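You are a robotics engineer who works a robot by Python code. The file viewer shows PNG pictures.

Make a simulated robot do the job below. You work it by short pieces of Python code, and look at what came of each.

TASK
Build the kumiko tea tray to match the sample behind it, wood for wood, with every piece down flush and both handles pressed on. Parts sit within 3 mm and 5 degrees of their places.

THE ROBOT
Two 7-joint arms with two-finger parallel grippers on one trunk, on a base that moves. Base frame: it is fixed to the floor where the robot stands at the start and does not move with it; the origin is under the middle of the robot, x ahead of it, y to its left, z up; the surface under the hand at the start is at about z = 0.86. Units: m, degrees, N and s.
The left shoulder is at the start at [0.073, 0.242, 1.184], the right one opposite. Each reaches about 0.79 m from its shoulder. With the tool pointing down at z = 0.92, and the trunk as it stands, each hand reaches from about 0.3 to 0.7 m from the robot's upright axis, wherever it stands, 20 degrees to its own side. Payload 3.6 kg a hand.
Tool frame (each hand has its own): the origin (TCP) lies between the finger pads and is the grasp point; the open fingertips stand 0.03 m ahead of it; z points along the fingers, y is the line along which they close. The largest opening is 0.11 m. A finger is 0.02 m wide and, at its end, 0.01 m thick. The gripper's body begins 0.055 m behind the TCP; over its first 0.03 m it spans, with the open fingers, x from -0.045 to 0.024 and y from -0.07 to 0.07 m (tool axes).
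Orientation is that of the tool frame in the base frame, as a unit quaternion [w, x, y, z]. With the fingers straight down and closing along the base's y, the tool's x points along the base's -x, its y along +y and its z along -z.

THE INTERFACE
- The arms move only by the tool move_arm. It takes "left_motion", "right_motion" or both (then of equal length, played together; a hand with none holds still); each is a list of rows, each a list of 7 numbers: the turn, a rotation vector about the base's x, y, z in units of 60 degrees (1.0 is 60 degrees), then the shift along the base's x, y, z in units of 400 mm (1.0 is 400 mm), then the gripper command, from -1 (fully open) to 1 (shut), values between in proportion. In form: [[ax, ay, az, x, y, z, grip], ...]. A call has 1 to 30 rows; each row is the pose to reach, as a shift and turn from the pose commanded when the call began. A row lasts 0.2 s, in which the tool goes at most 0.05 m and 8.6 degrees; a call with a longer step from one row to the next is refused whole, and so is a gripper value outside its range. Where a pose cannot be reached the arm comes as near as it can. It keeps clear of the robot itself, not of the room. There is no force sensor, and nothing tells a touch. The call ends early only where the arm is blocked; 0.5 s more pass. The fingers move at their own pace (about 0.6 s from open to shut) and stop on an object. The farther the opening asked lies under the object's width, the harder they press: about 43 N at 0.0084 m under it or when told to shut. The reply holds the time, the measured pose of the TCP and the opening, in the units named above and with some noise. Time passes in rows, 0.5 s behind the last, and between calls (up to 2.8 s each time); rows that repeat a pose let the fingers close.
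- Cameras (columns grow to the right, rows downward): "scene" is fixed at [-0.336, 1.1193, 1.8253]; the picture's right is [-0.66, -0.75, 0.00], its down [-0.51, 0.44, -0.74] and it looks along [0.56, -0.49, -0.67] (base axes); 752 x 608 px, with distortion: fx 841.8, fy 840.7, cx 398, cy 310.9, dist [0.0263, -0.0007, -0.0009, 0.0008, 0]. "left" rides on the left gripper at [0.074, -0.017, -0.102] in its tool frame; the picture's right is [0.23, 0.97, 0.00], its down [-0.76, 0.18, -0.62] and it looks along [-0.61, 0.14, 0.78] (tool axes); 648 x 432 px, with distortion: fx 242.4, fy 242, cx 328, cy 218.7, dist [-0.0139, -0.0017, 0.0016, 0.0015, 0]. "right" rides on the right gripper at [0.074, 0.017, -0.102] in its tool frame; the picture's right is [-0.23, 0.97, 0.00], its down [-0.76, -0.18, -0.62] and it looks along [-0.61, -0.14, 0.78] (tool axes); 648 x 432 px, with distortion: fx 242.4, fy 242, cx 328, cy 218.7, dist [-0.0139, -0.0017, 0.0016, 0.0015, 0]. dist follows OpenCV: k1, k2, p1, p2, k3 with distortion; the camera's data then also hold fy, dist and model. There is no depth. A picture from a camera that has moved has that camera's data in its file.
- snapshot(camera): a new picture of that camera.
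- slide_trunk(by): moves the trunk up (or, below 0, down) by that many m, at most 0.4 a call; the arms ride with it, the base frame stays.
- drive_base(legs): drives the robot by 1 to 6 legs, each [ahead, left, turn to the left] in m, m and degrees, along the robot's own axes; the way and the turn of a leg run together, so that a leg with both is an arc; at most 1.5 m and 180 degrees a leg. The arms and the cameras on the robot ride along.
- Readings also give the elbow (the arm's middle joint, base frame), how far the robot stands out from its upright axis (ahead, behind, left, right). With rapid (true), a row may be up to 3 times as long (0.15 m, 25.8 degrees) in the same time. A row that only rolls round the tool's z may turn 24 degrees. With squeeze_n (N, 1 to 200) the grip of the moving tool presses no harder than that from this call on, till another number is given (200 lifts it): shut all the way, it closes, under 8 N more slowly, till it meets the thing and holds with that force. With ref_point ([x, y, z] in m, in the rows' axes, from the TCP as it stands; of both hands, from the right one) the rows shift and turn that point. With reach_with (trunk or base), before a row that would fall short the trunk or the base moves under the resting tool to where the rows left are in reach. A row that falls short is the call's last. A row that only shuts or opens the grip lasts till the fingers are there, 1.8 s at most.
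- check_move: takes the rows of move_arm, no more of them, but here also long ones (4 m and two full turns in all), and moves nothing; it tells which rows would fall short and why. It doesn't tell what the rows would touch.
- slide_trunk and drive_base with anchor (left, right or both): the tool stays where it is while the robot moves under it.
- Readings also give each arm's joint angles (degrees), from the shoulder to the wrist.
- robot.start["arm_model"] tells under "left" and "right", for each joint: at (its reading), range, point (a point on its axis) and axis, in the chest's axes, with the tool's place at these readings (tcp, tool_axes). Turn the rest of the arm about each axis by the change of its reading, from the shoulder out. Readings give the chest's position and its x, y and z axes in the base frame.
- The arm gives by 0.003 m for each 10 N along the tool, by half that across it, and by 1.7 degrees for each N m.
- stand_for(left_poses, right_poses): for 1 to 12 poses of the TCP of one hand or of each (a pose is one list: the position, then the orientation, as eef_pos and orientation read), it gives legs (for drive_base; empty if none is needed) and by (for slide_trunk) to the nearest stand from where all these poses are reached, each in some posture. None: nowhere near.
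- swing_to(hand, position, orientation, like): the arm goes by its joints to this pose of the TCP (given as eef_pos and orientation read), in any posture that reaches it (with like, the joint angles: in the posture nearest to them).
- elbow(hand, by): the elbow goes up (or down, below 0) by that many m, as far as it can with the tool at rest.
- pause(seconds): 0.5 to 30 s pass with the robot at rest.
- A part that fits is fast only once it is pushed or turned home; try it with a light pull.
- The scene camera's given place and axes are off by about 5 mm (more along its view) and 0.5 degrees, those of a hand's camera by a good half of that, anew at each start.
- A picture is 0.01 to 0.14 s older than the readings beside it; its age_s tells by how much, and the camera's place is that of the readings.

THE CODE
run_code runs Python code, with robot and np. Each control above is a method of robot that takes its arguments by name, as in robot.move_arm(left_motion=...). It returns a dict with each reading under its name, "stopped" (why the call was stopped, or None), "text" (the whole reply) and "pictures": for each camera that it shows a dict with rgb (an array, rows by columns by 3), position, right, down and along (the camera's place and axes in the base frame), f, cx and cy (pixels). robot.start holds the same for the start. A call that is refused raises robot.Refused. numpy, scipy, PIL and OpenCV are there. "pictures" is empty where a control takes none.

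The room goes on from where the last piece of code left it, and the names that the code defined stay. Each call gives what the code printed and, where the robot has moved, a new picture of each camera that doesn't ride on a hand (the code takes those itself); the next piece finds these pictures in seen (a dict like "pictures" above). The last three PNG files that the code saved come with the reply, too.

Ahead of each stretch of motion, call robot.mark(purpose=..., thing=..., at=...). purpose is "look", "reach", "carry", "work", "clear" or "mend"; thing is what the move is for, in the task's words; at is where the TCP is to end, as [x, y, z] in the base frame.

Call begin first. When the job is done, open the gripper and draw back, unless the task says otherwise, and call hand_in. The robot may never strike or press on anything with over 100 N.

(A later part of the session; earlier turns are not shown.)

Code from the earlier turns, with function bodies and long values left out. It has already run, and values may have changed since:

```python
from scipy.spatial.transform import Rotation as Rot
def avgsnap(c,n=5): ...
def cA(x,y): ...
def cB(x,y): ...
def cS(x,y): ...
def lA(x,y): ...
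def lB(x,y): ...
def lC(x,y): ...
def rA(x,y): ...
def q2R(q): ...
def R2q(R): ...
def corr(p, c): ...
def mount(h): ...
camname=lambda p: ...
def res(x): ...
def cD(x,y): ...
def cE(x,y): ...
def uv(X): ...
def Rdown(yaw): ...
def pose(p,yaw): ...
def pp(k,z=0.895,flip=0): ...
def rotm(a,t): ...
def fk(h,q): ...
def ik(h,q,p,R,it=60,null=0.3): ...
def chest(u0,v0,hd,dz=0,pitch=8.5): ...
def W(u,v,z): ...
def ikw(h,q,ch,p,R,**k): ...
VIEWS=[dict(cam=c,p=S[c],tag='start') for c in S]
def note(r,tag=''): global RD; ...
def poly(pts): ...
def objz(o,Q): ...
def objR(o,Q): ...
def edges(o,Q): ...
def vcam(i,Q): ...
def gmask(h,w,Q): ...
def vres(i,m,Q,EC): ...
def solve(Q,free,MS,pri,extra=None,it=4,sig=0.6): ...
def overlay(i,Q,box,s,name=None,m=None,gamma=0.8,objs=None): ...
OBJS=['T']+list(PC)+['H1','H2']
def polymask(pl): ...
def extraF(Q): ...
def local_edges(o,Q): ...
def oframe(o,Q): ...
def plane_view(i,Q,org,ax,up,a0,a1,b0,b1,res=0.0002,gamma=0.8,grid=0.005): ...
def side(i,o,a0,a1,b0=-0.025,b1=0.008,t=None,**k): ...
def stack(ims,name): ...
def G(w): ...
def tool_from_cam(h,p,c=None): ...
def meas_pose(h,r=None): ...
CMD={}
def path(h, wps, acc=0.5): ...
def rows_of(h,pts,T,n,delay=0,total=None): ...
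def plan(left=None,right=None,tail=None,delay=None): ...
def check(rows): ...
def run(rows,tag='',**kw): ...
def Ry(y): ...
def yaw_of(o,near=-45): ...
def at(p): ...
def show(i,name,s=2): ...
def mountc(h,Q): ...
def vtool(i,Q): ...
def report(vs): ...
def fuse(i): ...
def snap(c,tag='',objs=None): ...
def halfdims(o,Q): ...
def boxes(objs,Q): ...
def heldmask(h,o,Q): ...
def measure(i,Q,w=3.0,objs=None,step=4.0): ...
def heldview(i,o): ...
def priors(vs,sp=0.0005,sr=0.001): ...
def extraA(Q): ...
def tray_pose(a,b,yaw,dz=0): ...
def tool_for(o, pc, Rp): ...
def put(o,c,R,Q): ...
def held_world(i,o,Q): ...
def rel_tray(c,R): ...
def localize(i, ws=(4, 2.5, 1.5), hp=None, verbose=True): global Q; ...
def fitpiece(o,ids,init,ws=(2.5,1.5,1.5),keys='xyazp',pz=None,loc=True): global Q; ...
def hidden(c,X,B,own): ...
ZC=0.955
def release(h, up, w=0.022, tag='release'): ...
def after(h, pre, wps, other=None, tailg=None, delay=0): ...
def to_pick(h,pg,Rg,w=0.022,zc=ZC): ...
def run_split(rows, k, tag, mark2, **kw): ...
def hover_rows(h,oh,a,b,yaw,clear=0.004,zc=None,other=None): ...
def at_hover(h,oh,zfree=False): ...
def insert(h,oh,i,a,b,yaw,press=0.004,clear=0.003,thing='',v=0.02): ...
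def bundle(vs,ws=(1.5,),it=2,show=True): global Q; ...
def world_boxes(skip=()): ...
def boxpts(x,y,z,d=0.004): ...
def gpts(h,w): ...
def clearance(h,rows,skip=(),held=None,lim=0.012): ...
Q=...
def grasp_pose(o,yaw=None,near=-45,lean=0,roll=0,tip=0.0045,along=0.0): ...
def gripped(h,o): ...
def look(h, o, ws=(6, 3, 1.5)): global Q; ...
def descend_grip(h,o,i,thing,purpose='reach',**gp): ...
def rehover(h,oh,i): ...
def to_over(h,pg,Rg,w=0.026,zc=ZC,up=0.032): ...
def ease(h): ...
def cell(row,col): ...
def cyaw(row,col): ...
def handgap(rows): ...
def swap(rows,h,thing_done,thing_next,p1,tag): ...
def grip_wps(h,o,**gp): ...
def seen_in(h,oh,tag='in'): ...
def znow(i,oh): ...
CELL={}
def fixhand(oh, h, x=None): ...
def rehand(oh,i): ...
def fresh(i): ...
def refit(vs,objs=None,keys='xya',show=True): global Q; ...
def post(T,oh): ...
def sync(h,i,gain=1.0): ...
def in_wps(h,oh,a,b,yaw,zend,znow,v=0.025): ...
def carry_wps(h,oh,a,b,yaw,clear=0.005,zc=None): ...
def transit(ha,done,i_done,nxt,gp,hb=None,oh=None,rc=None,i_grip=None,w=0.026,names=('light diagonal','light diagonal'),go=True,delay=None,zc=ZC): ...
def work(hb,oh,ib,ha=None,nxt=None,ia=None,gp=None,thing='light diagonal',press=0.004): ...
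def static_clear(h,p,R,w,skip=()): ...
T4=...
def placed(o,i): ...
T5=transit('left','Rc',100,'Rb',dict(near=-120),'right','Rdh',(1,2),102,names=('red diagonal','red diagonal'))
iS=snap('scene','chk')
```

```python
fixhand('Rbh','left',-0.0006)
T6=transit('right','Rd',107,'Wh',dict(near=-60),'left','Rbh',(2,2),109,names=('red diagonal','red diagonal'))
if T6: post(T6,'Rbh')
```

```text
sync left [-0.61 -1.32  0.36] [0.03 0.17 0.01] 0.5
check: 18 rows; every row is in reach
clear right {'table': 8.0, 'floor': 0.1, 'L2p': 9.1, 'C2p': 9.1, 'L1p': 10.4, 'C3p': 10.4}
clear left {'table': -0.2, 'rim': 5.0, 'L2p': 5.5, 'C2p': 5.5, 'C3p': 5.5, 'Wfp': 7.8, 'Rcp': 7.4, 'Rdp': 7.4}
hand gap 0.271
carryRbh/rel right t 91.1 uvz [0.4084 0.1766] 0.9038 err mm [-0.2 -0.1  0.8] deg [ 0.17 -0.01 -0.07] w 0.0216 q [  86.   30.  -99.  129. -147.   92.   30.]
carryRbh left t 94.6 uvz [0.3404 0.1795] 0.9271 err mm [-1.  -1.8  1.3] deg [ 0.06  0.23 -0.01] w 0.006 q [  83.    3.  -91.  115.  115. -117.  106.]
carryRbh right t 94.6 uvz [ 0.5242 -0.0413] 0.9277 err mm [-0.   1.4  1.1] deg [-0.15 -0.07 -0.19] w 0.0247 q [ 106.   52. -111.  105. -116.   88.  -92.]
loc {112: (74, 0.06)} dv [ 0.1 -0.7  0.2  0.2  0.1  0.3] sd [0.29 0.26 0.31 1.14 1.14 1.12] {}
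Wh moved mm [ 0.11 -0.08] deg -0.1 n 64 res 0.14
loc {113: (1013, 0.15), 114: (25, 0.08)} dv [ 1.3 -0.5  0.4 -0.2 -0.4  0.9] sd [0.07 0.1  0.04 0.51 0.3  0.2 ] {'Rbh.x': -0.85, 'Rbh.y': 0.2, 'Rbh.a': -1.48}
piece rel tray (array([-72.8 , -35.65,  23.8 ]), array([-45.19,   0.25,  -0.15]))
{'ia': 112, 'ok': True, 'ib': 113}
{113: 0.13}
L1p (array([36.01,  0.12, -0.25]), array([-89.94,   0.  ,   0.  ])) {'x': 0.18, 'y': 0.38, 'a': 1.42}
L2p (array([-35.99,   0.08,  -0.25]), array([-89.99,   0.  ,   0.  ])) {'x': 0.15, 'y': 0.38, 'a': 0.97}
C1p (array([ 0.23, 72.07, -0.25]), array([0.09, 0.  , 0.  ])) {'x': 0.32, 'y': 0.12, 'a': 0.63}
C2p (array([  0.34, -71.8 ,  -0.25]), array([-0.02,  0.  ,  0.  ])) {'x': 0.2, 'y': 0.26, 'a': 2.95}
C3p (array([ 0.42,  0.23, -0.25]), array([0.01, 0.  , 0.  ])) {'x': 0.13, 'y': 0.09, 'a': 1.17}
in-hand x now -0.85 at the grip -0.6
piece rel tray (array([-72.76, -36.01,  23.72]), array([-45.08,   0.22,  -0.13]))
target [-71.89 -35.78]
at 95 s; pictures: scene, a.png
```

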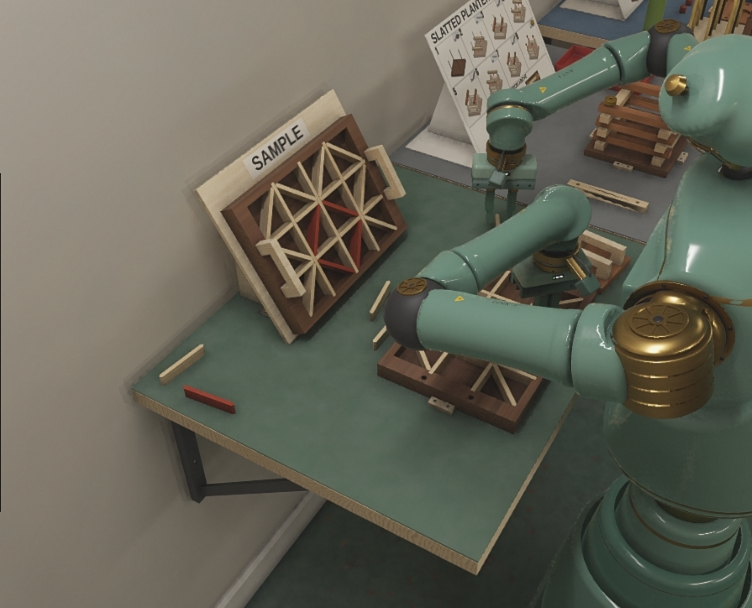

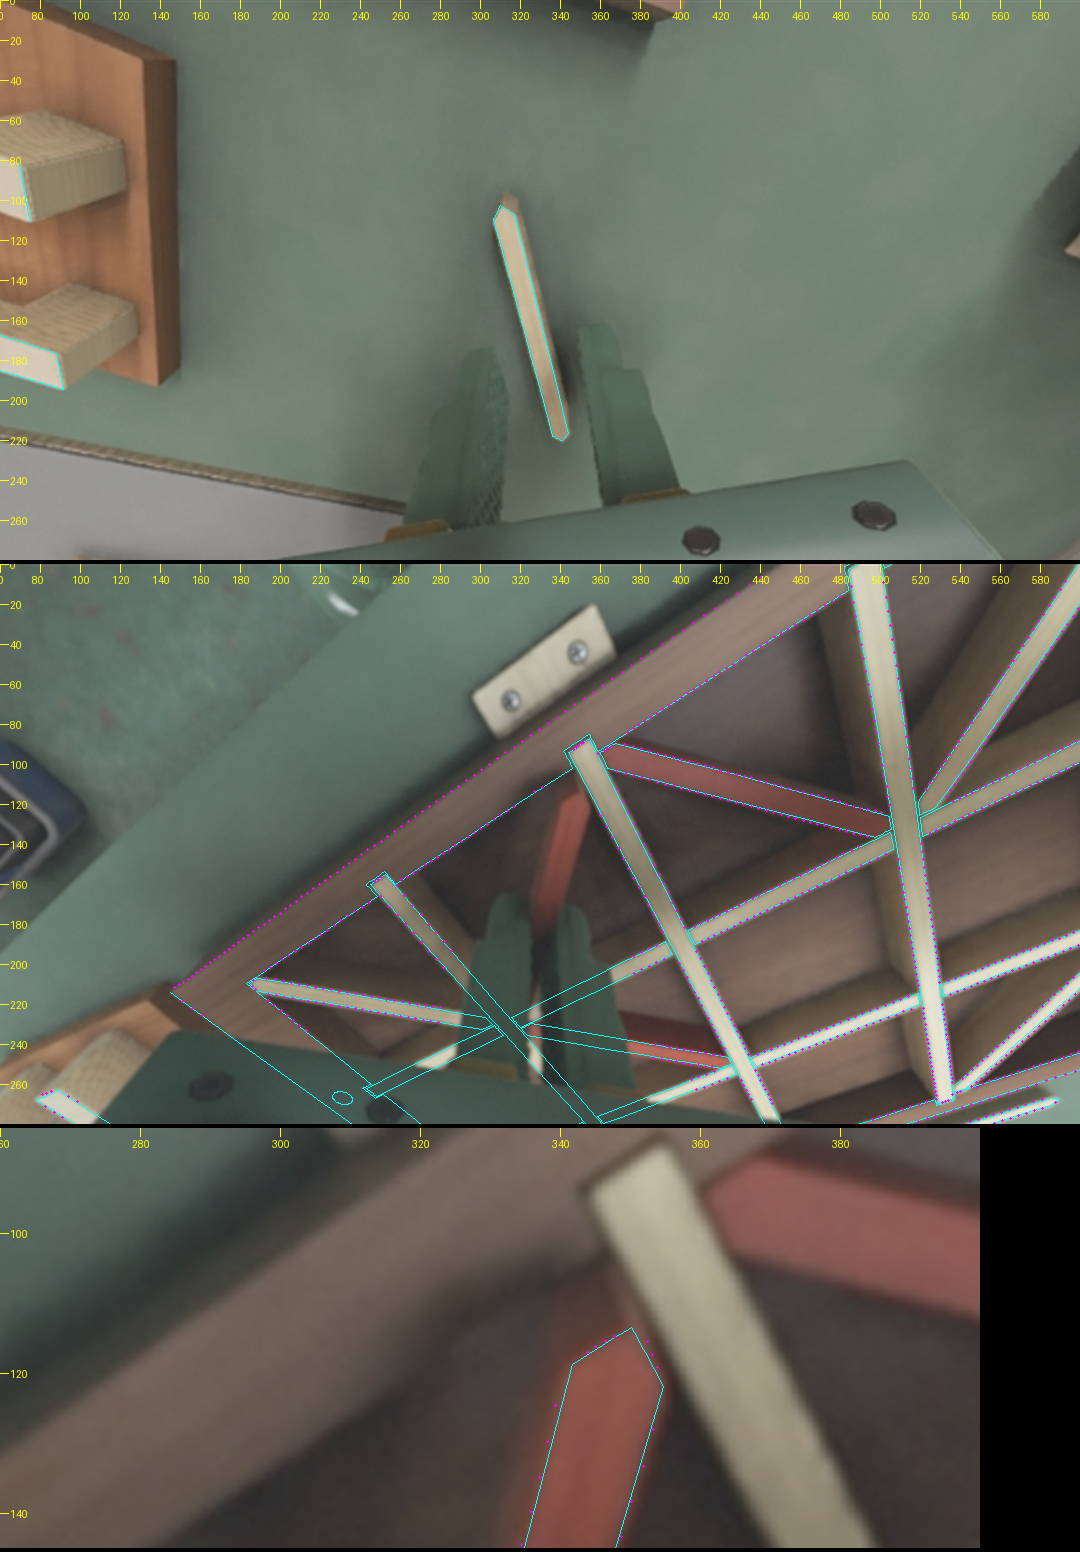

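```python
K6=work('left','Rbh',T6['ib'],'right','Wh',T6['ia'],dict(near=-60),thing='red diagonal')
```

```text
sync left [-0.73 -0.54  0.71] [-0.02  0.25 -0.08] 0.82
sync right [0.26 2.32 0.29] [-0.17 -0.06 -0.15] 0.6
clear right {'table': 4.5}
insertRbh left t 96.4 uvz [0.3422 0.1806] 0.9013 err mm [ 0.4 -0.1  2.5] deg [-0.05 -0.22  0.1 ] w 0.006 q [  78.    4.  -92.  114.  109. -117.  104.]
insertRbh right t 96.4 uvz [ 0.5232 -0.0441] 0.895 err mm [-0.1 -1.6  0.4] deg [ 0.24 -0.34  0.43] w 0.0057 q [ 101.   52. -112.  104. -118.   83.  -90.]
loc {115: (852, 0.16), 116: (22, 0.14)} dv [ 0.8  0.2 -0.2 -0.4 -1.3  1.2] sd [0.06 0.08 0.04 0.48 0.27 0.22] {'Rbh.x': -0.23, 'Rbh.y': 0.14, 'Rbh.a': -0.02}
piece rel tray (array([-71.14, -35.91,  -1.43]), array([-45.04,  -0.19,   0.02]))
loc {117: (16, 0.11), 118: (22, 0.28)} dv [-0.9 -0.7 -1.   0.3 -0.2  0.1] sd [0.76 0.24 0.64 1.16 1.15 1.18] {'Whh.x': 0.42, 'Whh.y': 0.04, 'Whh.a': -0.94}
as it lay, in hand (mm) [  0.35   1.59 -17.05] pitch 0.11
{'ib': 115, 'ia': 117}
at 96 s; pictures: scene, a.png
```

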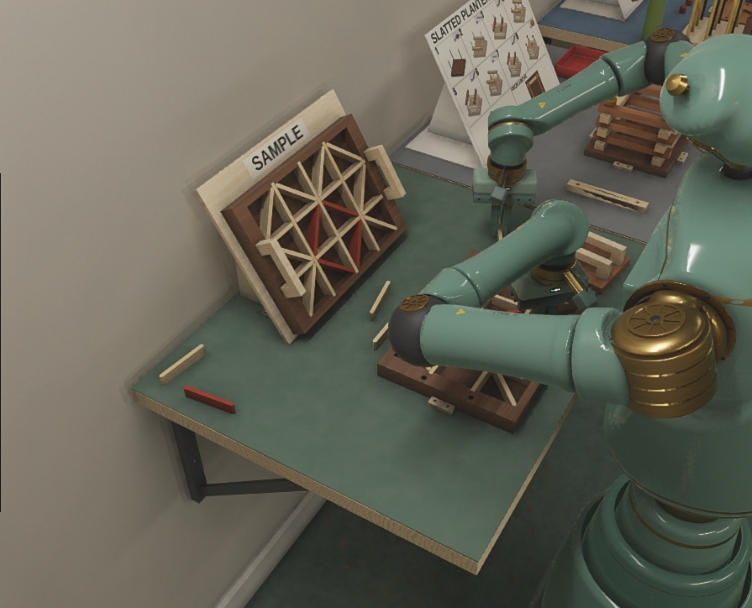

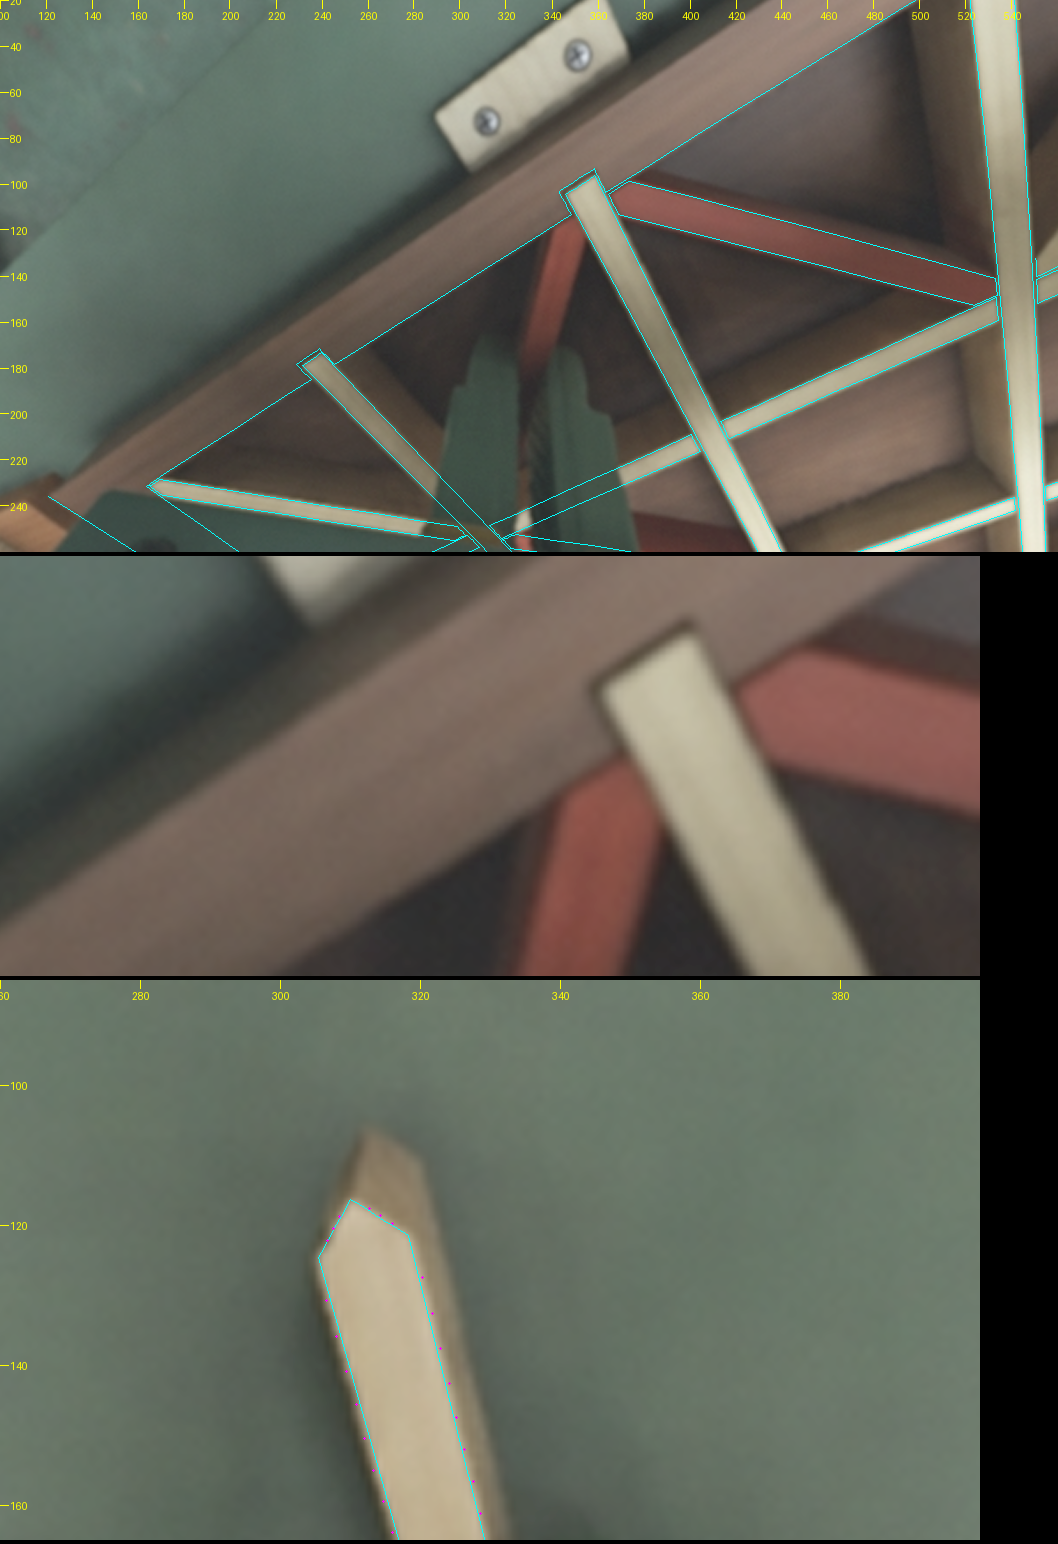

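```python
fixhand('Whh','right',0.0005)
T7=transit('left','Rb',115,'Wd',dict(near=-90),'right','Whh',(1,3),117,names=('red diagonal','light diagonal'),delay={'right':2},w=0.024)
if T7: post(T7,'Whh')
```

```text
sync right [-1.43 -0.99  0.55] [ 0.19 -0.32  0.5 ] 0.5
check: 15 rows; every row is in reach
clear left {'table': 8.7, 'floor': 0.9, 'rim': 11.1, 'L2p': 10.3, 'C2p': 10.4, 'C3p': 11.3}
clear right {'table': -0.3, 'rim': 5.0, 'L1p': 5.5, 'L2p': 5.5, 'C2p': 5.5, 'Wfp': 7.4, 'Rdp': 7.5, 'Wgp': 7.6}
hand gap 0.239
carryWhh/rel left t 97.0 uvz [0.342  0.1817] 0.9007 err mm [-0.1  0.9 -0.7] deg [-0.13 -0.08  0.1 ] w 0.0217 q [  78.    4.  -92.  114.  109. -117.  104.]
carryWhh left t 99.9 uvz [0.566  0.2965] 0.9258 err mm [ 0.8  0.7 -0.8] deg [-0.   -0.    0.03] w 0.0227 q [  72.   15.  -64.   84.  110. -131.   18.]
carryWhh right t 99.9 uvz [0.4125 0.1098] 0.9265 err mm [-0.6 -0.1  0.5] deg [-0.11 -0.1   0.1 ] w 0.0057 q [ 103.   35. -108.  126. -123.   90.  -70.]
loc {119: (685, 0.12)} dv [-0.1 -0.4 -0.7  1.2  0.7  0.8] sd [0.09 0.12 0.14 0.66 0.54 0.46] {}
Wd moved mm [-0.31  0.03] deg 0.06 n 60 res 0.11
loc {120: (996, 0.12), 121: (22, 0.29)} dv [-0.3  0.2  0.1 -0.9 -2.4  0.4] sd [0.06 0.09 0.04 0.56 0.29 0.22] {'Whh.x': 0.35, 'Whh.y': -0.07, 'Whh.a': 0.49}
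piece rel tray (array([  -0.22, -107.96,   23.76]), array([-45.05,  -0.11,  -0.09]))
{'ia': 119, 'ok': True, 'ib': 120}
{120: 0.09}
L1p (array([36.02,  0.12, -0.25]), array([-89.95,   0.  ,   0.  ])) {'x': 0.15, 'y': 0.38, 'a': 1.17}
L2p (array([-36.01,   0.02,  -0.25]), array([-89.92,   0.  ,   0.  ])) {'x': 0.11, 'y': 0.23, 'a': 1.04}
C1p (array([ 0.23, 72.07, -0.25]), array([0.09, 0.  , 0.  ])) {'x': 0.4, 'y': 0.4, 'a': 4.0}
C2p (array([  0.17, -71.97,  -0.25]), array([0.19, 0.  , 0.  ])) {'x': 0.18, 'y': 0.08, 'a': 0.57}
C3p (array([ 0.05,  0.17, -0.25]), array([0.18, 0.  , 0.  ])) {'x': 0.19, 'y': 0.1, 'a': 0.9}
in-hand x now 0.35 at the grip 0.5
piece rel tray (array([   0.01, -108.07,   23.79]), array([-45.  ,  -0.05,  -0.05]))
target [   0.14 -107.95]
at 100 s; pictures: scene, a.png
```

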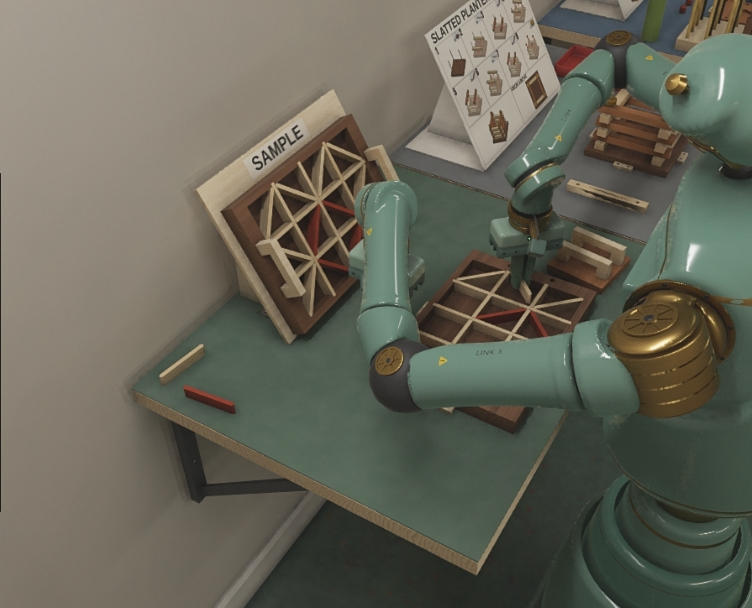

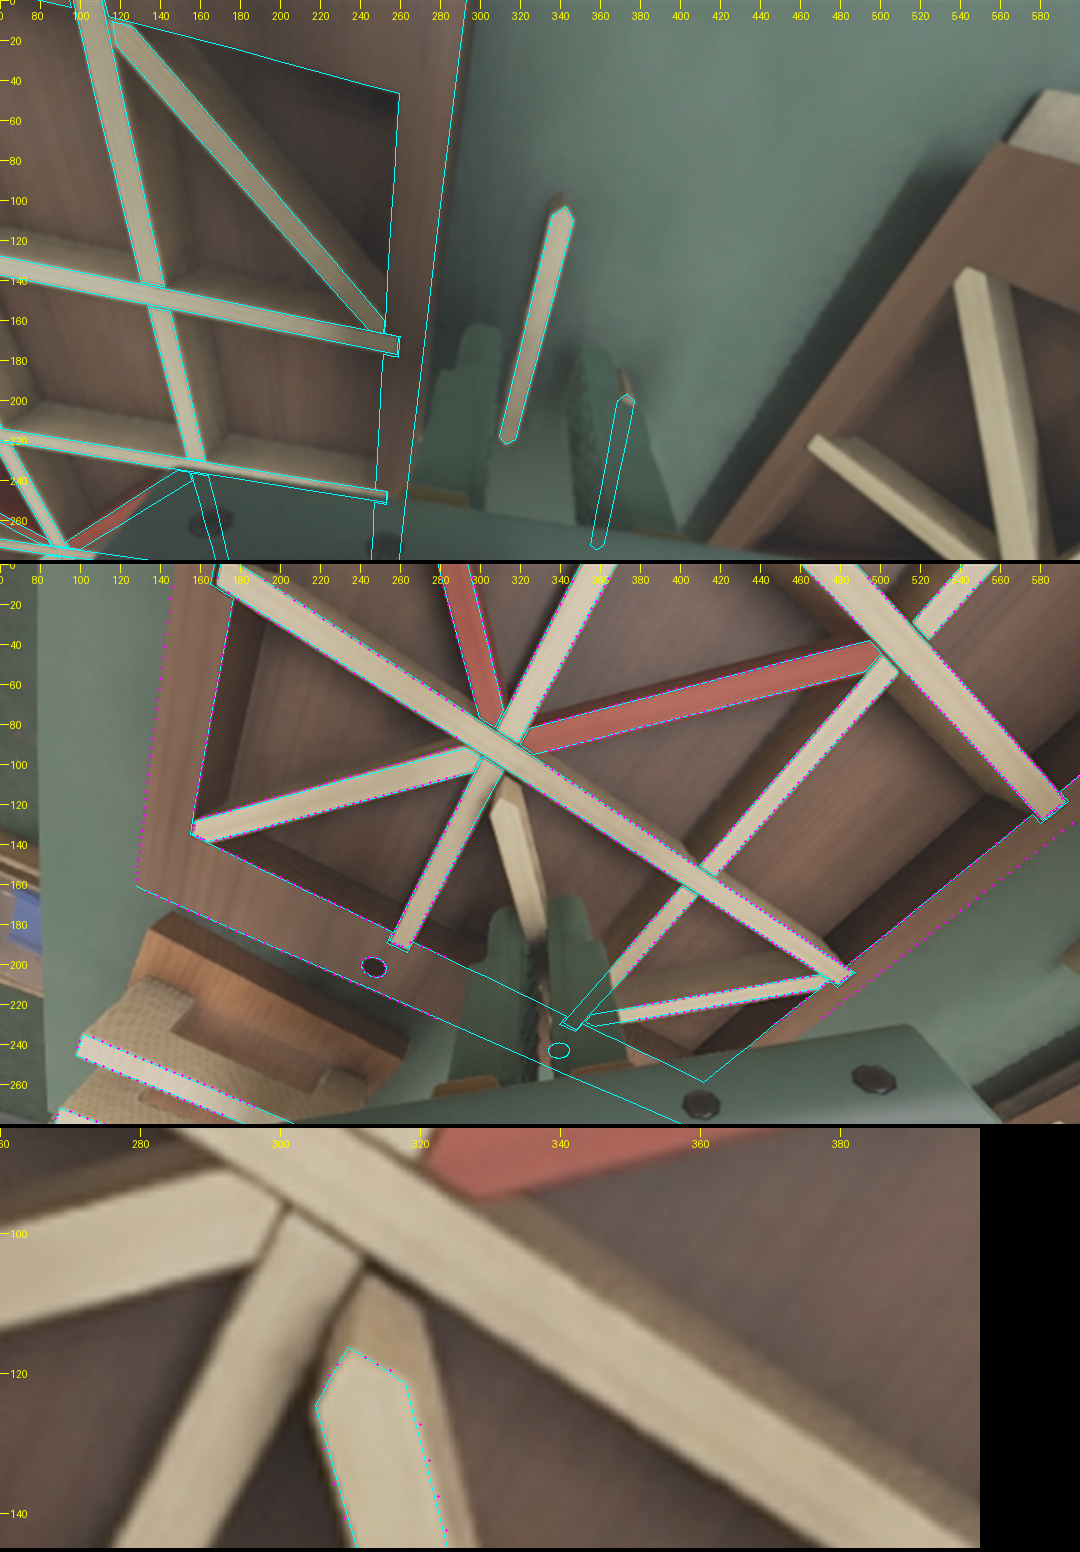

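```python
K7=work('right','Whh',T7['ib'],'left','Wd',T7['ia'],dict(near=-90))
iS=snap('scene','chk'); put('Whw',*tray_pose(*cell(1,3),-45,-0.0003),Q); VIEWS[iS]['objs']=OBJS+['Whw']; overlay(iS,Q,(440,250,600,340),8,'b.png')
```

```text
sync right [-0.01 -0.2   0.79] [-0.07 -0.02  0.  ] 0.82
sync left [-0.23  2.16 -1.09] [ 0.09 -0.09 -0.04] 0.6
clear left {'table': 4.5, 'rim': 9.4}
insertWhh left t 101.8 uvz [0.5657 0.2968] 0.8946 err mm [ 0.4  0.9 -0. ] deg [-0.   -0.    0.03] w 0.0057 q [  67.   14.  -62.   82.  103. -129.   14.]
insertWhh right t 101.8 uvz [0.4135 0.1094] 0.9024 err mm [ 0.4 -0.1  3.4] deg [-0.   -0.12 -0.01] w 0.0057 q [ 100.   34. -110.  124. -126.   87.  -69.]
loc {122: (901, 0.09), 123: (22, 0.26)} dv [-0.8 -0.2  0.4  0.3 -0.9  1.4] sd [0.05 0.07 0.03 0.55 0.27 0.21] {'Whh.x': 0.55, 'Whh.y': -0.07, 'Whh.a': 0.12}
piece rel tray (array([   0.48, -108.46,   -1.11]), array([-45.03,  -0.05,   0.11]))
loc {124: (542, 0.16), 125: (23, 0.24)} dv [ 0.2  0.4 -0.   0.5  1.2  0.3] sd [0.08 0.09 0.12 0.66 0.58 0.46] {'Wdh.x': -0.25, 'Wdh.y': 0.01, 'Wdh.a': -0.59}
as it lay, in hand (mm) [  0.48  -0.95 -16.51] pitch -0.08
{'ib': 122, 'ia': 124}
at 102 s; pictures: scene, a.png, b.png
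```

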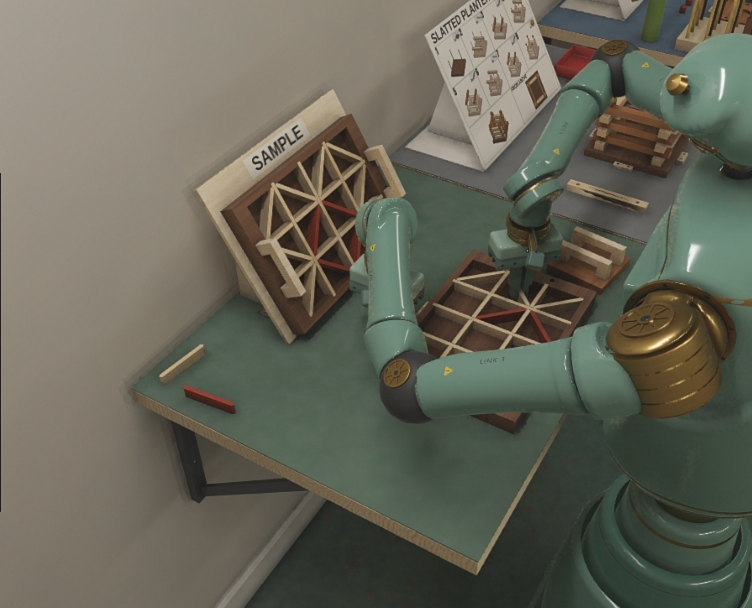

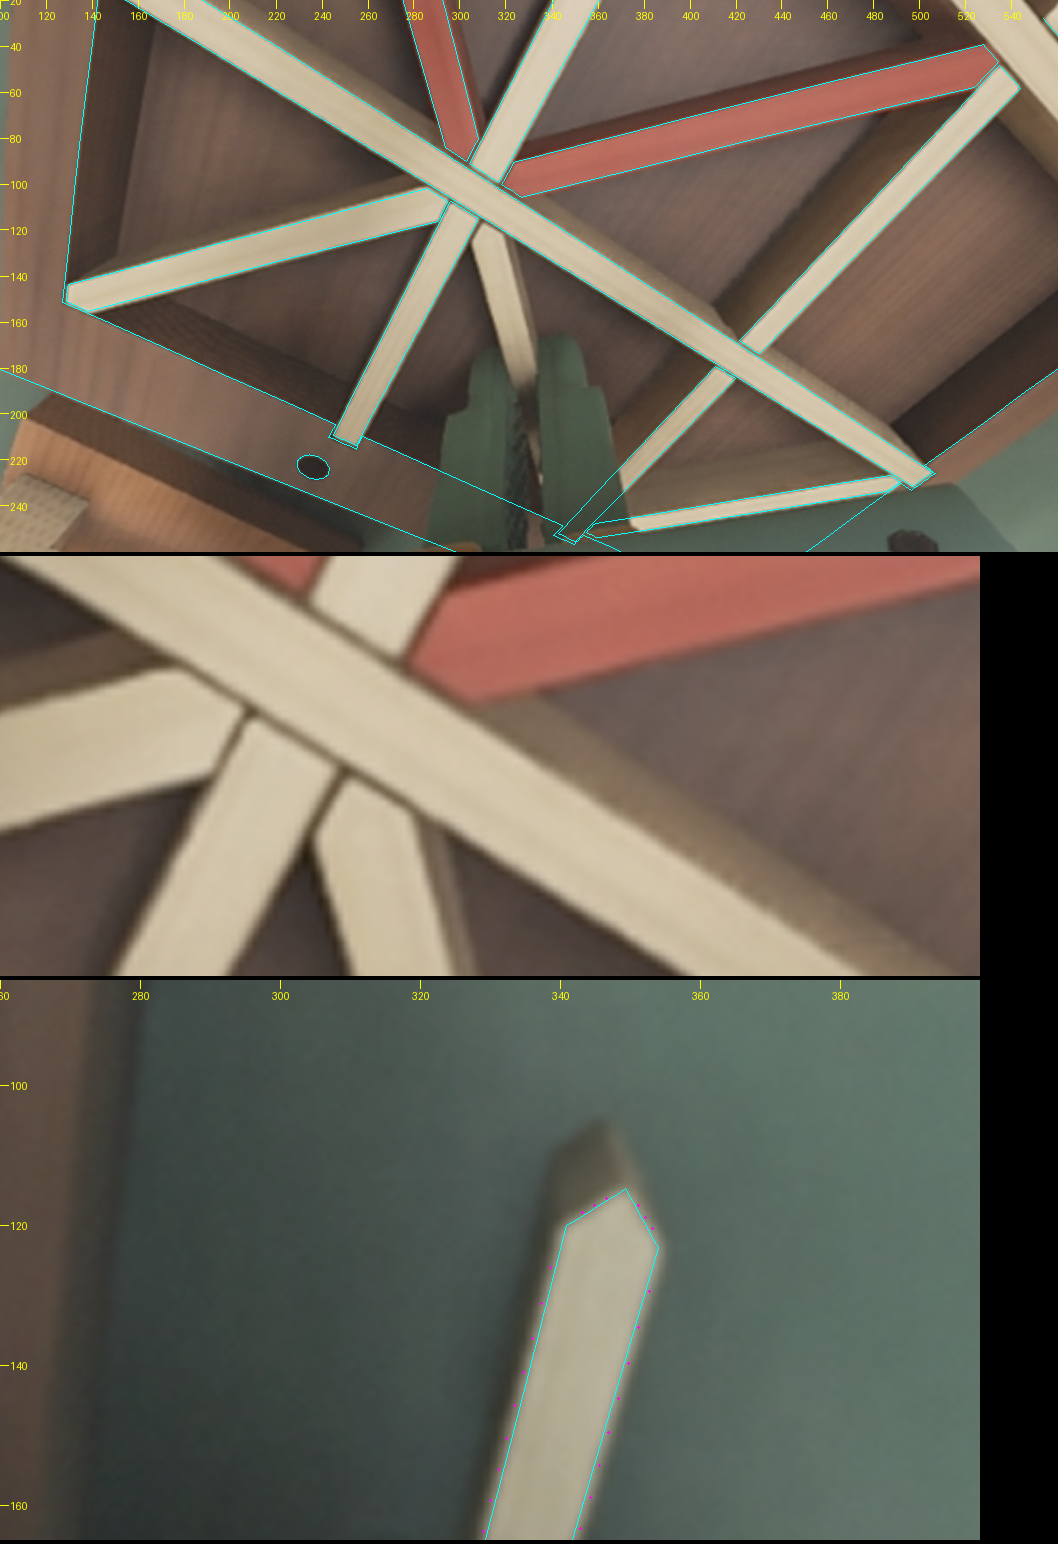

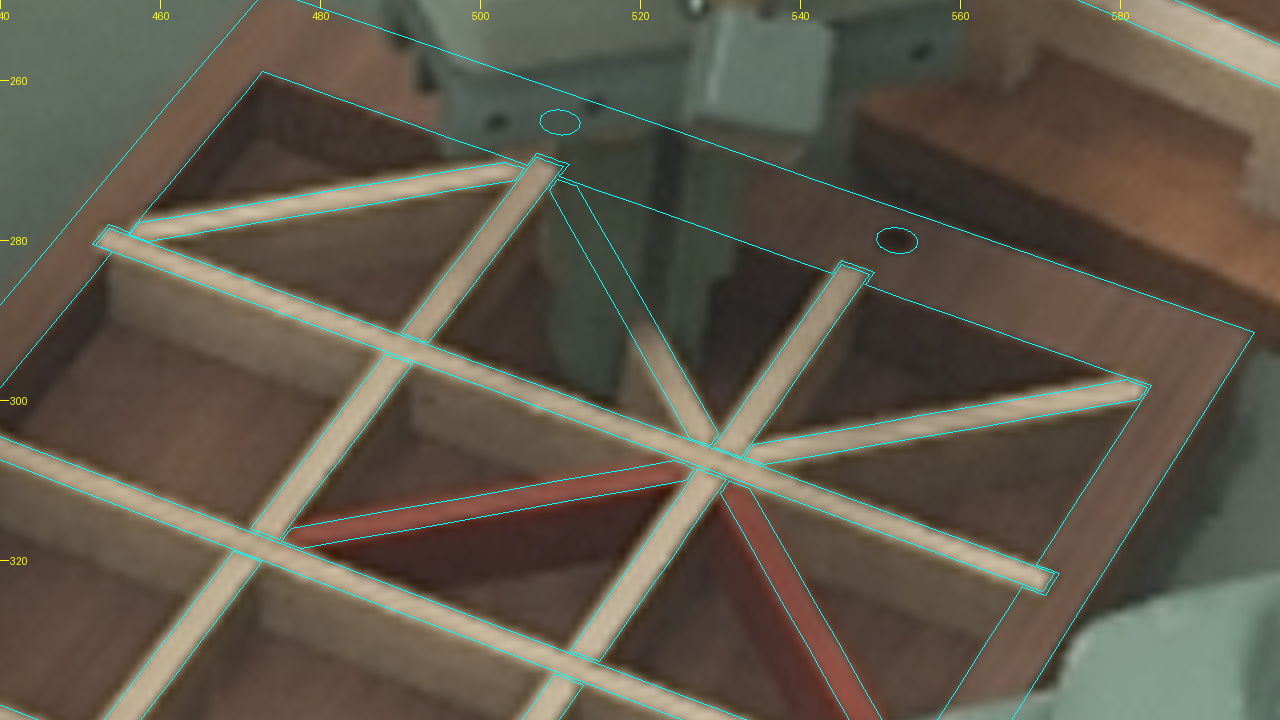

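```python
fixhand('Wdh','left',0.0001)
T8=transit('right','Wh',122,'We',dict(near=-90),'left','Wdh',(1,0),124,delay={'right':3},w=0.024,go=False)
```

```text
sync left [0.75 0.75 0.01] [ 0.07  0.03 -0.05] 0.5
check: 14 rows; every row is in reach
clear right {'table': 8.9, 'floor': 1.0, 'rim': 11.1, 'L1p': 11.2, 'L2p': 10.5, 'C2p': 10.5}
clear left {'table': -0.0, 'rim': 5.0, 'L1p': 5.5, 'L2p': 5.5, 'C1p': 5.5, 'Wkp': 7.4, 'Wbp': 7.8}
hand gap 0.168
NOT RUN
at 102 s; pictures: scene
```

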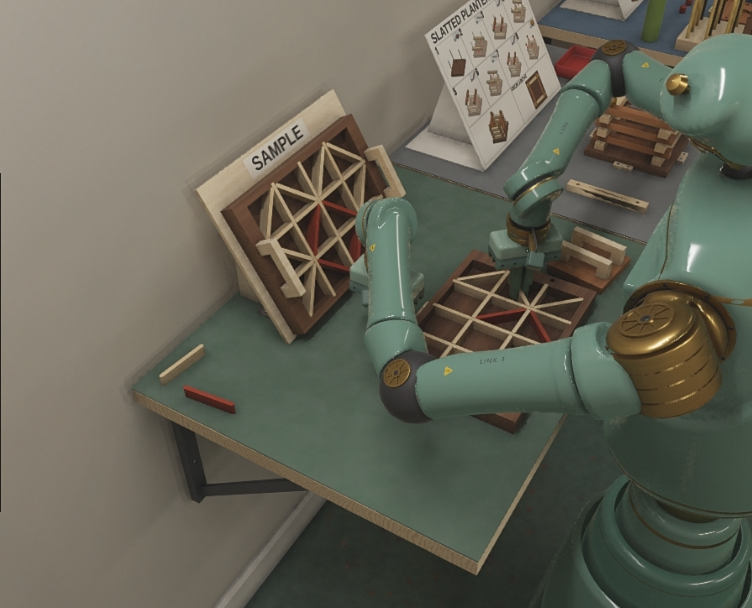

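```python
_to_over=to_over; VIA=[W(0.60,0.115,ZC)]
def to_over(h,pg,Rg,w=0.026,zc=ZC,up=0.032):
    wp=_to_over(h,pg,Rg,w,zc,up)
    for p in VIA[::-1]:
        R=Rot.from_rotvec(0.65*Rot.from_matrix(Rg@CMD[h]['R'].T).as_rotvec()).as_matrix()@CMD[h]['R']
        wp.insert(1,dict(p=p,R=R,r=0.07))
    return wp
def handgap(rows):
    P_={h:CMD[h]['p']+rows[h][:,3:6]*0.4 for h in rows}; best=9
    from scipy.spatial import cKDTree
    for k in range(len(rows['left'])):
        X={h:gpts(h,0.03)@(Rot.from_rotvec(rows[h][k,:3]*60,degrees=True).as_matrix()@CMD[h]['R']).T+P_[h][k] for h in rows}
        best=min(best,cKDTree(X['left']).query(X['right'])[0].min())
    print('hand gap',np.round(np.linalg.norm(P_['left']-P_['right'],axis=1).min(),3),'surfaces',round(best,3)); assert best>0.05
T8=transit('right','Wh',122,'We',dict(near=-90),'left','Wdh',(1,0),124,delay={'right':2},w=0.024); VIA=[]
if T8: post(T8,'Wdh')
```

```text
sync left [0.75 0.75 0.01] [ 0.07  0.03 -0.05] 0.5
check: 15 rows; every row is in reach
clear right {'table': 8.9, 'floor': 1.0, 'rim': 11.1, 'L1p': 11.2, 'L2p': 10.5, 'C2p': 10.5}
clear left {'table': -0.0, 'rim': 5.0, 'L1p': 5.5, 'L2p': 5.5, 'C1p': 5.5, 'Wkp': 7.4, 'Wbp': 7.8}
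hand gap 0.203 surfaces 0.048
Traceback (most recent call last):
  File "code72", line 16, in <module>
    T8=transit('right','Wh',122,'We',dict(near=-90),'left','Wdh',(1,0),124,delay={'right':2},w=0.024); VIA=[]
  File "code62", line 21, in transit
    cl=clearance(hb,rows,held=oh); bad|=any(v<0.003 for k,v in cl.items() if k not in('floor','table')); handgap(rows)
                                                                                                         ~~~~~~~^^^^^^
  File "code72", line 15, in handgap
    print('hand gap',np.round(np.linalg.norm(P_['left']-P_['right'],axis=1).min(),3),'surfaces',round(best,3)); assert best>0.05
                                                                                                                       ^^^^^^^^^
AssertionError
at 102 s; pictures: scene
```

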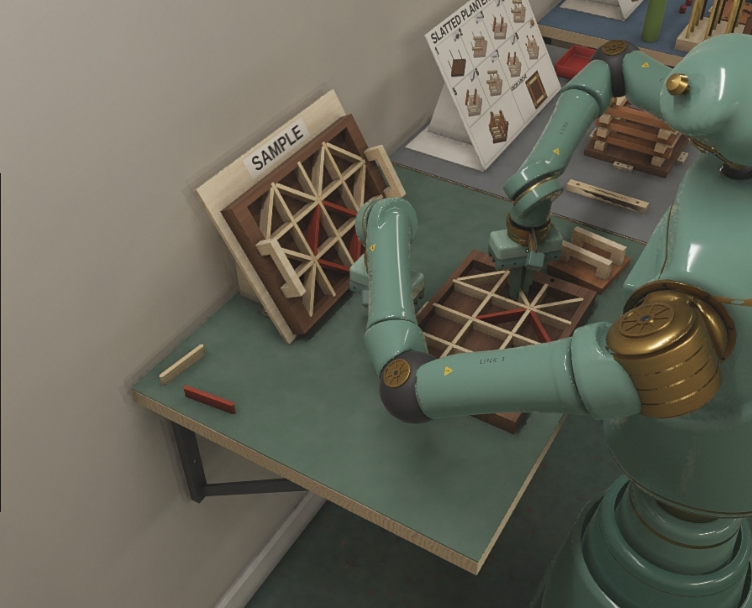

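```python
def handgap(rows):
    P_={h:CMD[h]['p']+rows[h][:,3:6]*0.4 for h in rows}; best=9
    from scipy.spatial import cKDTree
    for k in range(len(rows['left'])):
        X={h:gpts(h,0.03)@(Rot.from_rotvec(rows[h][k,:3]*60,degrees=True).as_matrix()@CMD[h]['R']).T+P_[h][k] for h in rows}
        best=min(best,cKDTree(X['left']).query(X['right'])[0].min())
    print('hand gap',np.round(np.linalg.norm(P_['left']-P_['right'],axis=1).min(),3),'surfaces',round(best,3)); assert best>0.04
VIA=[W(0.60,0.115,ZC)]
T8=transit('right','Wh',122,'We',dict(near=-90),'left','Wdh',(1,0),124,delay={'right':3},w=0.024); VIA=[]
if T8: post(T8,'Wdh')
```

```text
sync left [0.37 0.37 0.01] [ 0.05  0.02 -0.03] 0.5
check: 16 rows; every row is in reach
clear right {'table': 8.9, 'floor': 1.0, 'rim': 11.1, 'L1p': 11.2, 'L2p': 10.5, 'C2p': 10.5}
clear left {'table': -0.0, 'rim': 5.0, 'L1p': 5.5, 'L2p': 5.5, 'C1p': 5.5, 'Wkp': 7.4, 'Wbp': 7.8}
hand gap 0.204 surfaces 0.039
Traceback (most recent call last):
  File "code73", line 10, in <module>
    T8=transit('right','Wh',122,'We',dict(near=-90),'left','Wdh',(1,0),124,delay={'right':3},w=0.024); VIA=[]
  File "code62", line 21, in transit
    cl=clearance(hb,rows,held=oh); bad|=any(v<0.003 for k,v in cl.items() if k not in('floor','table')); handgap(rows)
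                                                                                                         ~~~~~~~^^^^^^
  File "code73", line 8, in handgap
    print('hand gap',np.round(np.linalg.norm(P_['left']-P_['right'],axis=1).min(),3),'surfaces',round(best,3)); assert best>0.04
                                                                                                                       ^^^^^^^^^
AssertionError
at 102 s; pictures: scene
```

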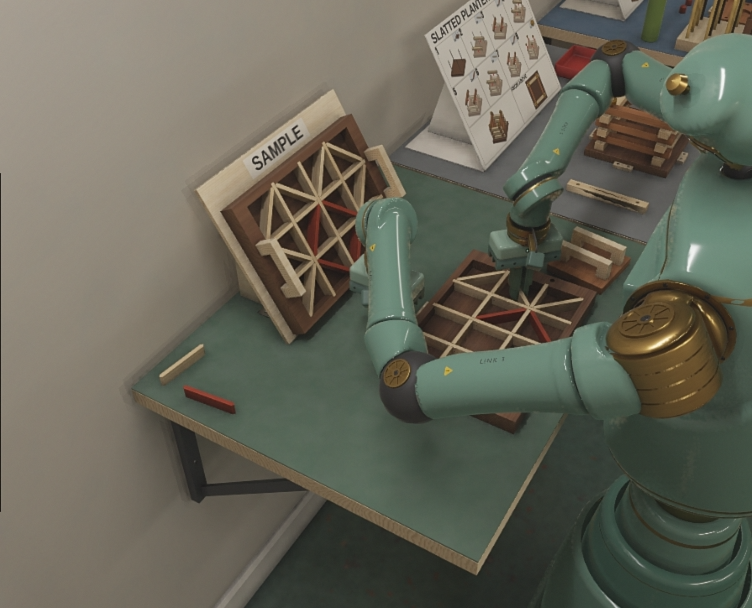

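```python
from scipy.spatial import cKDTree
def surfgap(rows):
    P_={h:CMD[h]['p']+rows[h][:,3:6]*0.4 for h in rows}; g=[]
    for k in range(len(rows['left'])):
        X={h:gpts(h,0.03)@(Rot.from_rotvec(rows[h][k,:3]*60,degrees=True).as_matrix()@CMD[h]['R']).T+P_[h][k] for h in rows}
        g.append(cKDTree(X['left']).query(X['right'])[0].min())
    return np.array(g)
VIA=[W(0.60,0.10,ZC)]; pg,Rg=grasp_pose('We',near=-90); best=None
for d in(0,1,2):
    rows=after('right',release('right',0.003),to_over('right',pg,Rg,w=0.024),other={'left':carry_wps('left','Wdh',*cell(1,0),-135)[0]},delay={'right':d}); g=surfgap(rows); print(d,np.round(g*1000))
    if best is None or g.min()>best[0]: best=(g.min(),d)
if best[0]>0.05:
    T8=transit('right','Wh',122,'We',dict(near=-90),'left','Wdh',(1,0),124,delay={'right':best[1]},w=0.024); VIA=[]
    if T8: post(T8,'Wdh')
```

```text
0 [116. 116. 116. 111.  92.  61.  44.  58.  92. 104. 111. 101. 101. 101.]
1 [116. 116. 116. 116. 107.  80.  61.  49.  85. 112. 115. 112. 101. 101.]
2 [116. 116. 116. 116. 110. 108.  80.  52.  68. 109. 121. 116. 113. 101. 101.]
sync left [0.19 0.19 0.  ] [ 0.03  0.01 -0.02] 0.5
check: 15 rows; every row is in reach
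clear right {'table': 8.9, 'floor': 1.0, 'rim': 11.1, 'L1p': 11.2, 'L2p': 10.5, 'C2p': 10.5}
clear left {'table': -0.0, 'rim': 5.0, 'L1p': 5.5, 'L2p': 5.5, 'C1p': 5.5, 'Wkp': 7.4, 'Wbp': 7.8}
hand gap 0.207 surfaces 0.052
carryWdh/rel right t 102.4 uvz [0.4137 0.1083] 0.9018 err mm [ 0.9 -1.1 -0.1] deg [-0.   -0.12 -0.01] w 0.0216 q [ 100.   34. -110.  125. -126.   87.  -69.]
carryWdh left t 105.7 uvz [0.4113 0.3226] 0.9271 err mm [-0.8 -3.1  1.6] deg [-0.07  0.03  0.4 ] w 0.0057 q [  66.   29.  -69.  124.  120. -138.    4.]
carryWdh right t 105.7 uvz [0.612  0.2391] 0.9244 err mm [-0.7 -1.6 -2.2] deg [ 0.37  0.18 -0.1 ] w 0.0236 q [  97.   -1. -104.   56. -111.   93.  -73.]
loc {127: (744, 0.11)} dv [-0.3 -0.3 -0.2 -0.7  1.7  0.2] sd [0.09 0.14 0.14 0.52 0.5  0.48] {}
We moved mm [-0.36  0.03] deg 0.02 n 60 res 0.15
loc {128: (703, 0.14), 129: (23, 0.2)} dv [ 0.6 -0.8 -0.5  1.7  0.7  1.3] sd [0.1  0.12 0.06 0.71 0.47 0.35] {'Wdh.x': -0.34, 'Wdh.y': 0.06, 'Wdh.a': -0.95}
piece rel tray (array([ -0.52, 106.94,  24.26]), array([-134.87,    0.08,    0.04]))
{'ia': 127, 'ok': True, 'ib': 128}
{128: 0.11}
L1p (array([36.03,  0.04, -0.25]), array([-90.04,   0.  ,   0.  ])) {'x': 0.11, 'y': 0.13, 'a': 1.05}
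L2p (array([-35.92,   0.01,  -0.25]), array([-89.98,   0.  ,   0.  ])) {'x': 0.3, 'y': 0.2, 'a': 2.47}
C1p (array([ 0.04, 72.17, -0.25]), array([-0.02,  0.  ,  0.  ])) {'x': 0.17, 'y': 0.16, 'a': 2.23}
C2p (array([  0.08, -72.05,  -0.25]), array([0.15, 0.  , 0.  ])) {'x': 0.33, 'y': 0.32, 'a': 3.35}
C3p (array([-0.09,  0.22, -0.25]), array([0.07, 0.  , 0.  ])) {'x': 0.23, 'y': 0.21, 'a': 2.67}
in-hand x now -0.34 at the grip 0.1
piece rel tray (array([ -0.78, 106.65,  24.22]), array([-134.83,    0.03,    0.04]))
target [  0.07 108.05]
at 106 s; pictures: scene, a.png
```

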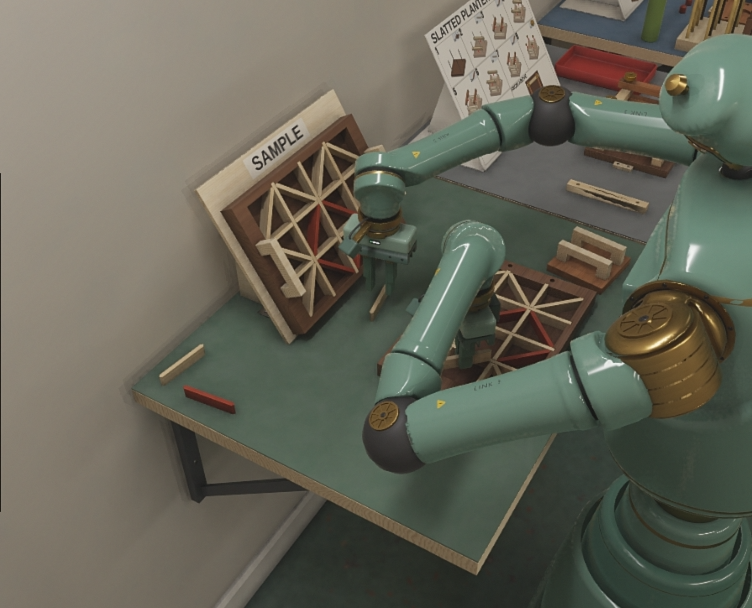

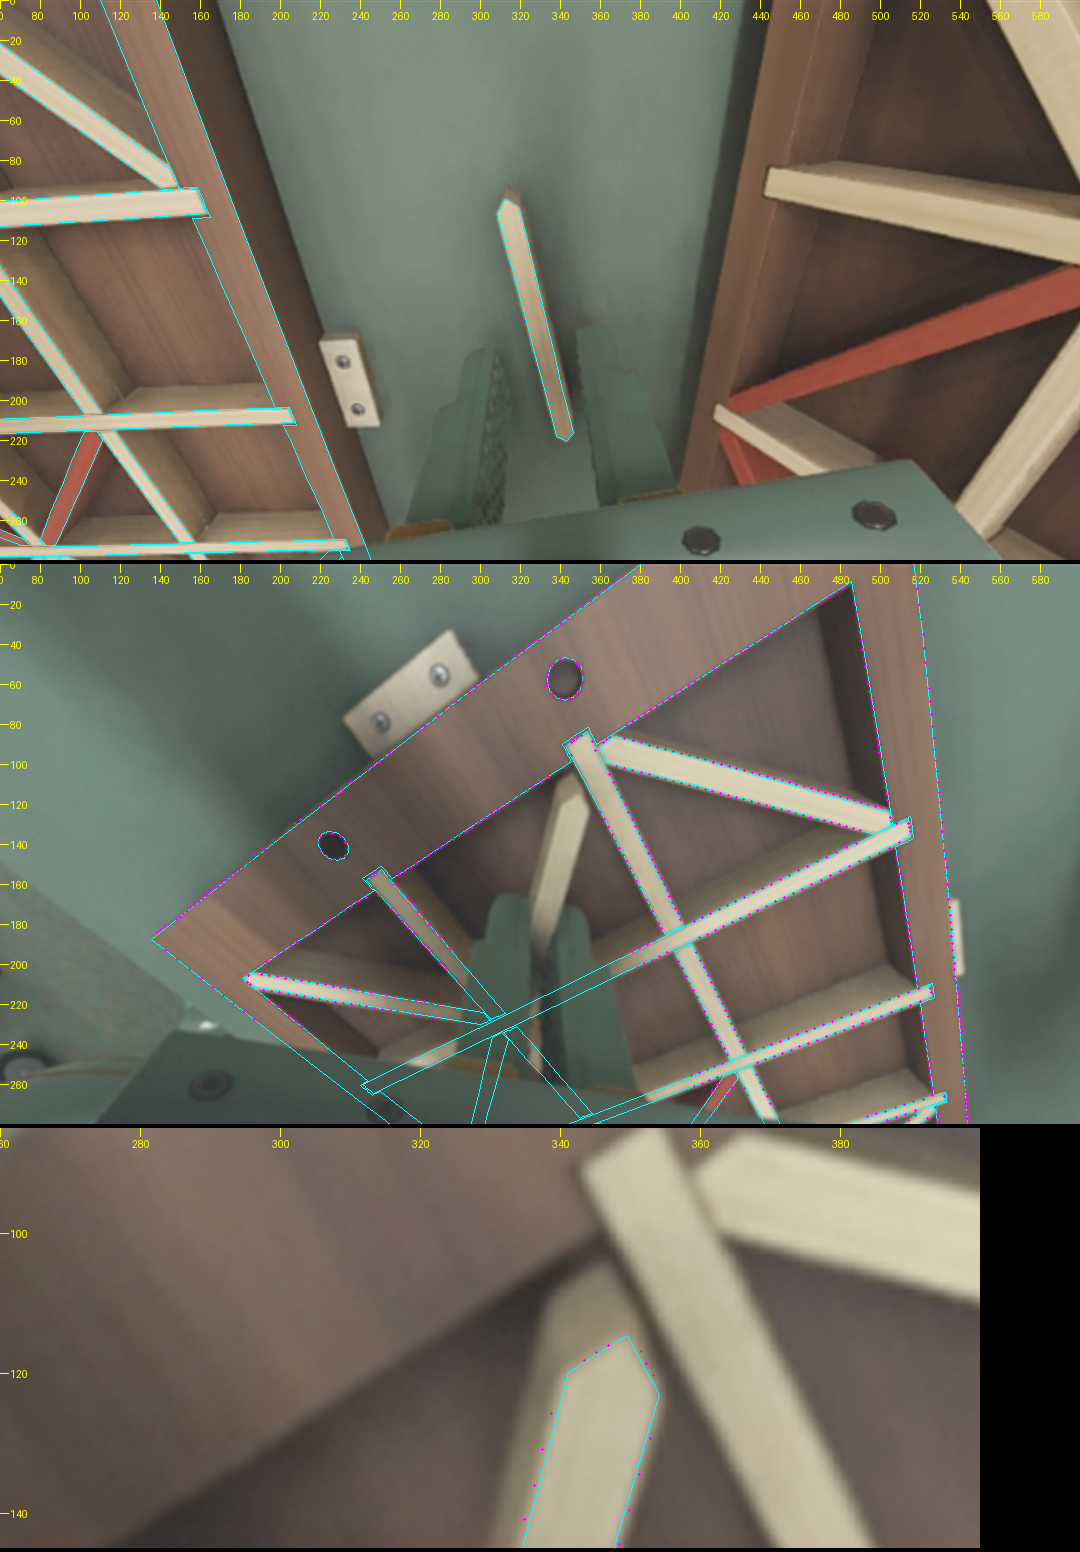

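```python
Q['Wdh.x']=-0.00005
K8=work('left','Wdh',T8['ib'],'right','We',T8['ia'],dict(near=-90))
```

```text
sync left [-0.21 -1.49  1.22] [ 0.01 -0.05  0.17] 0.82
sync right [ 0.17 -0.99 -2.45] [ 0.35  0.04 -0.01] 0.6
clear right {'table': 4.5}
insertWdh left t 107.4 uvz [0.4116 0.3257] 0.9016 err mm [-1.7  0.   3.1] deg [-0.24 -0.34  0.24] w 0.0057 q [  61.   29.  -68.  122.  114. -137.   -1.]
insertWdh right t 107.4 uvz [0.6106 0.2401] 0.8963 err mm [-2.3 -1.1  1.7] deg [-0.02 -0.26 -0.1 ] w 0.0057 q [  94.   -2. -104.   54. -112.   90.  -72.]
loc {130: (634, 0.15), 131: (22, 0.2)} dv [ 2.  -0.1 -0.5  0.5 -2.   1.1] sd [0.09 0.1  0.06 0.7  0.53 0.42] {'Wdh.x': 0.21, 'Wdh.y': 0.02, 'Wdh.a': 0.19}
piece rel tray (array([ -0.  , 107.84,  -0.88]), array([-135.02,   -0.03,    0.29]))
loc {132: (572, 0.11), 133: (22, 0.18)} dv [ 0.1 -0.7  0.4 -1.2  0.7  0. ] sd [0.1  0.12 0.15 0.54 0.52 0.49] {'Weh.x': -0.37, 'Weh.y': 0.05, 'Weh.a': -0.15}
as it lay, in hand (mm) [ -0.3    1.83 -17.16] pitch 0.17
{'ib': 130, 'ia': 132}
at 107 s; pictures: scene, a.png
```

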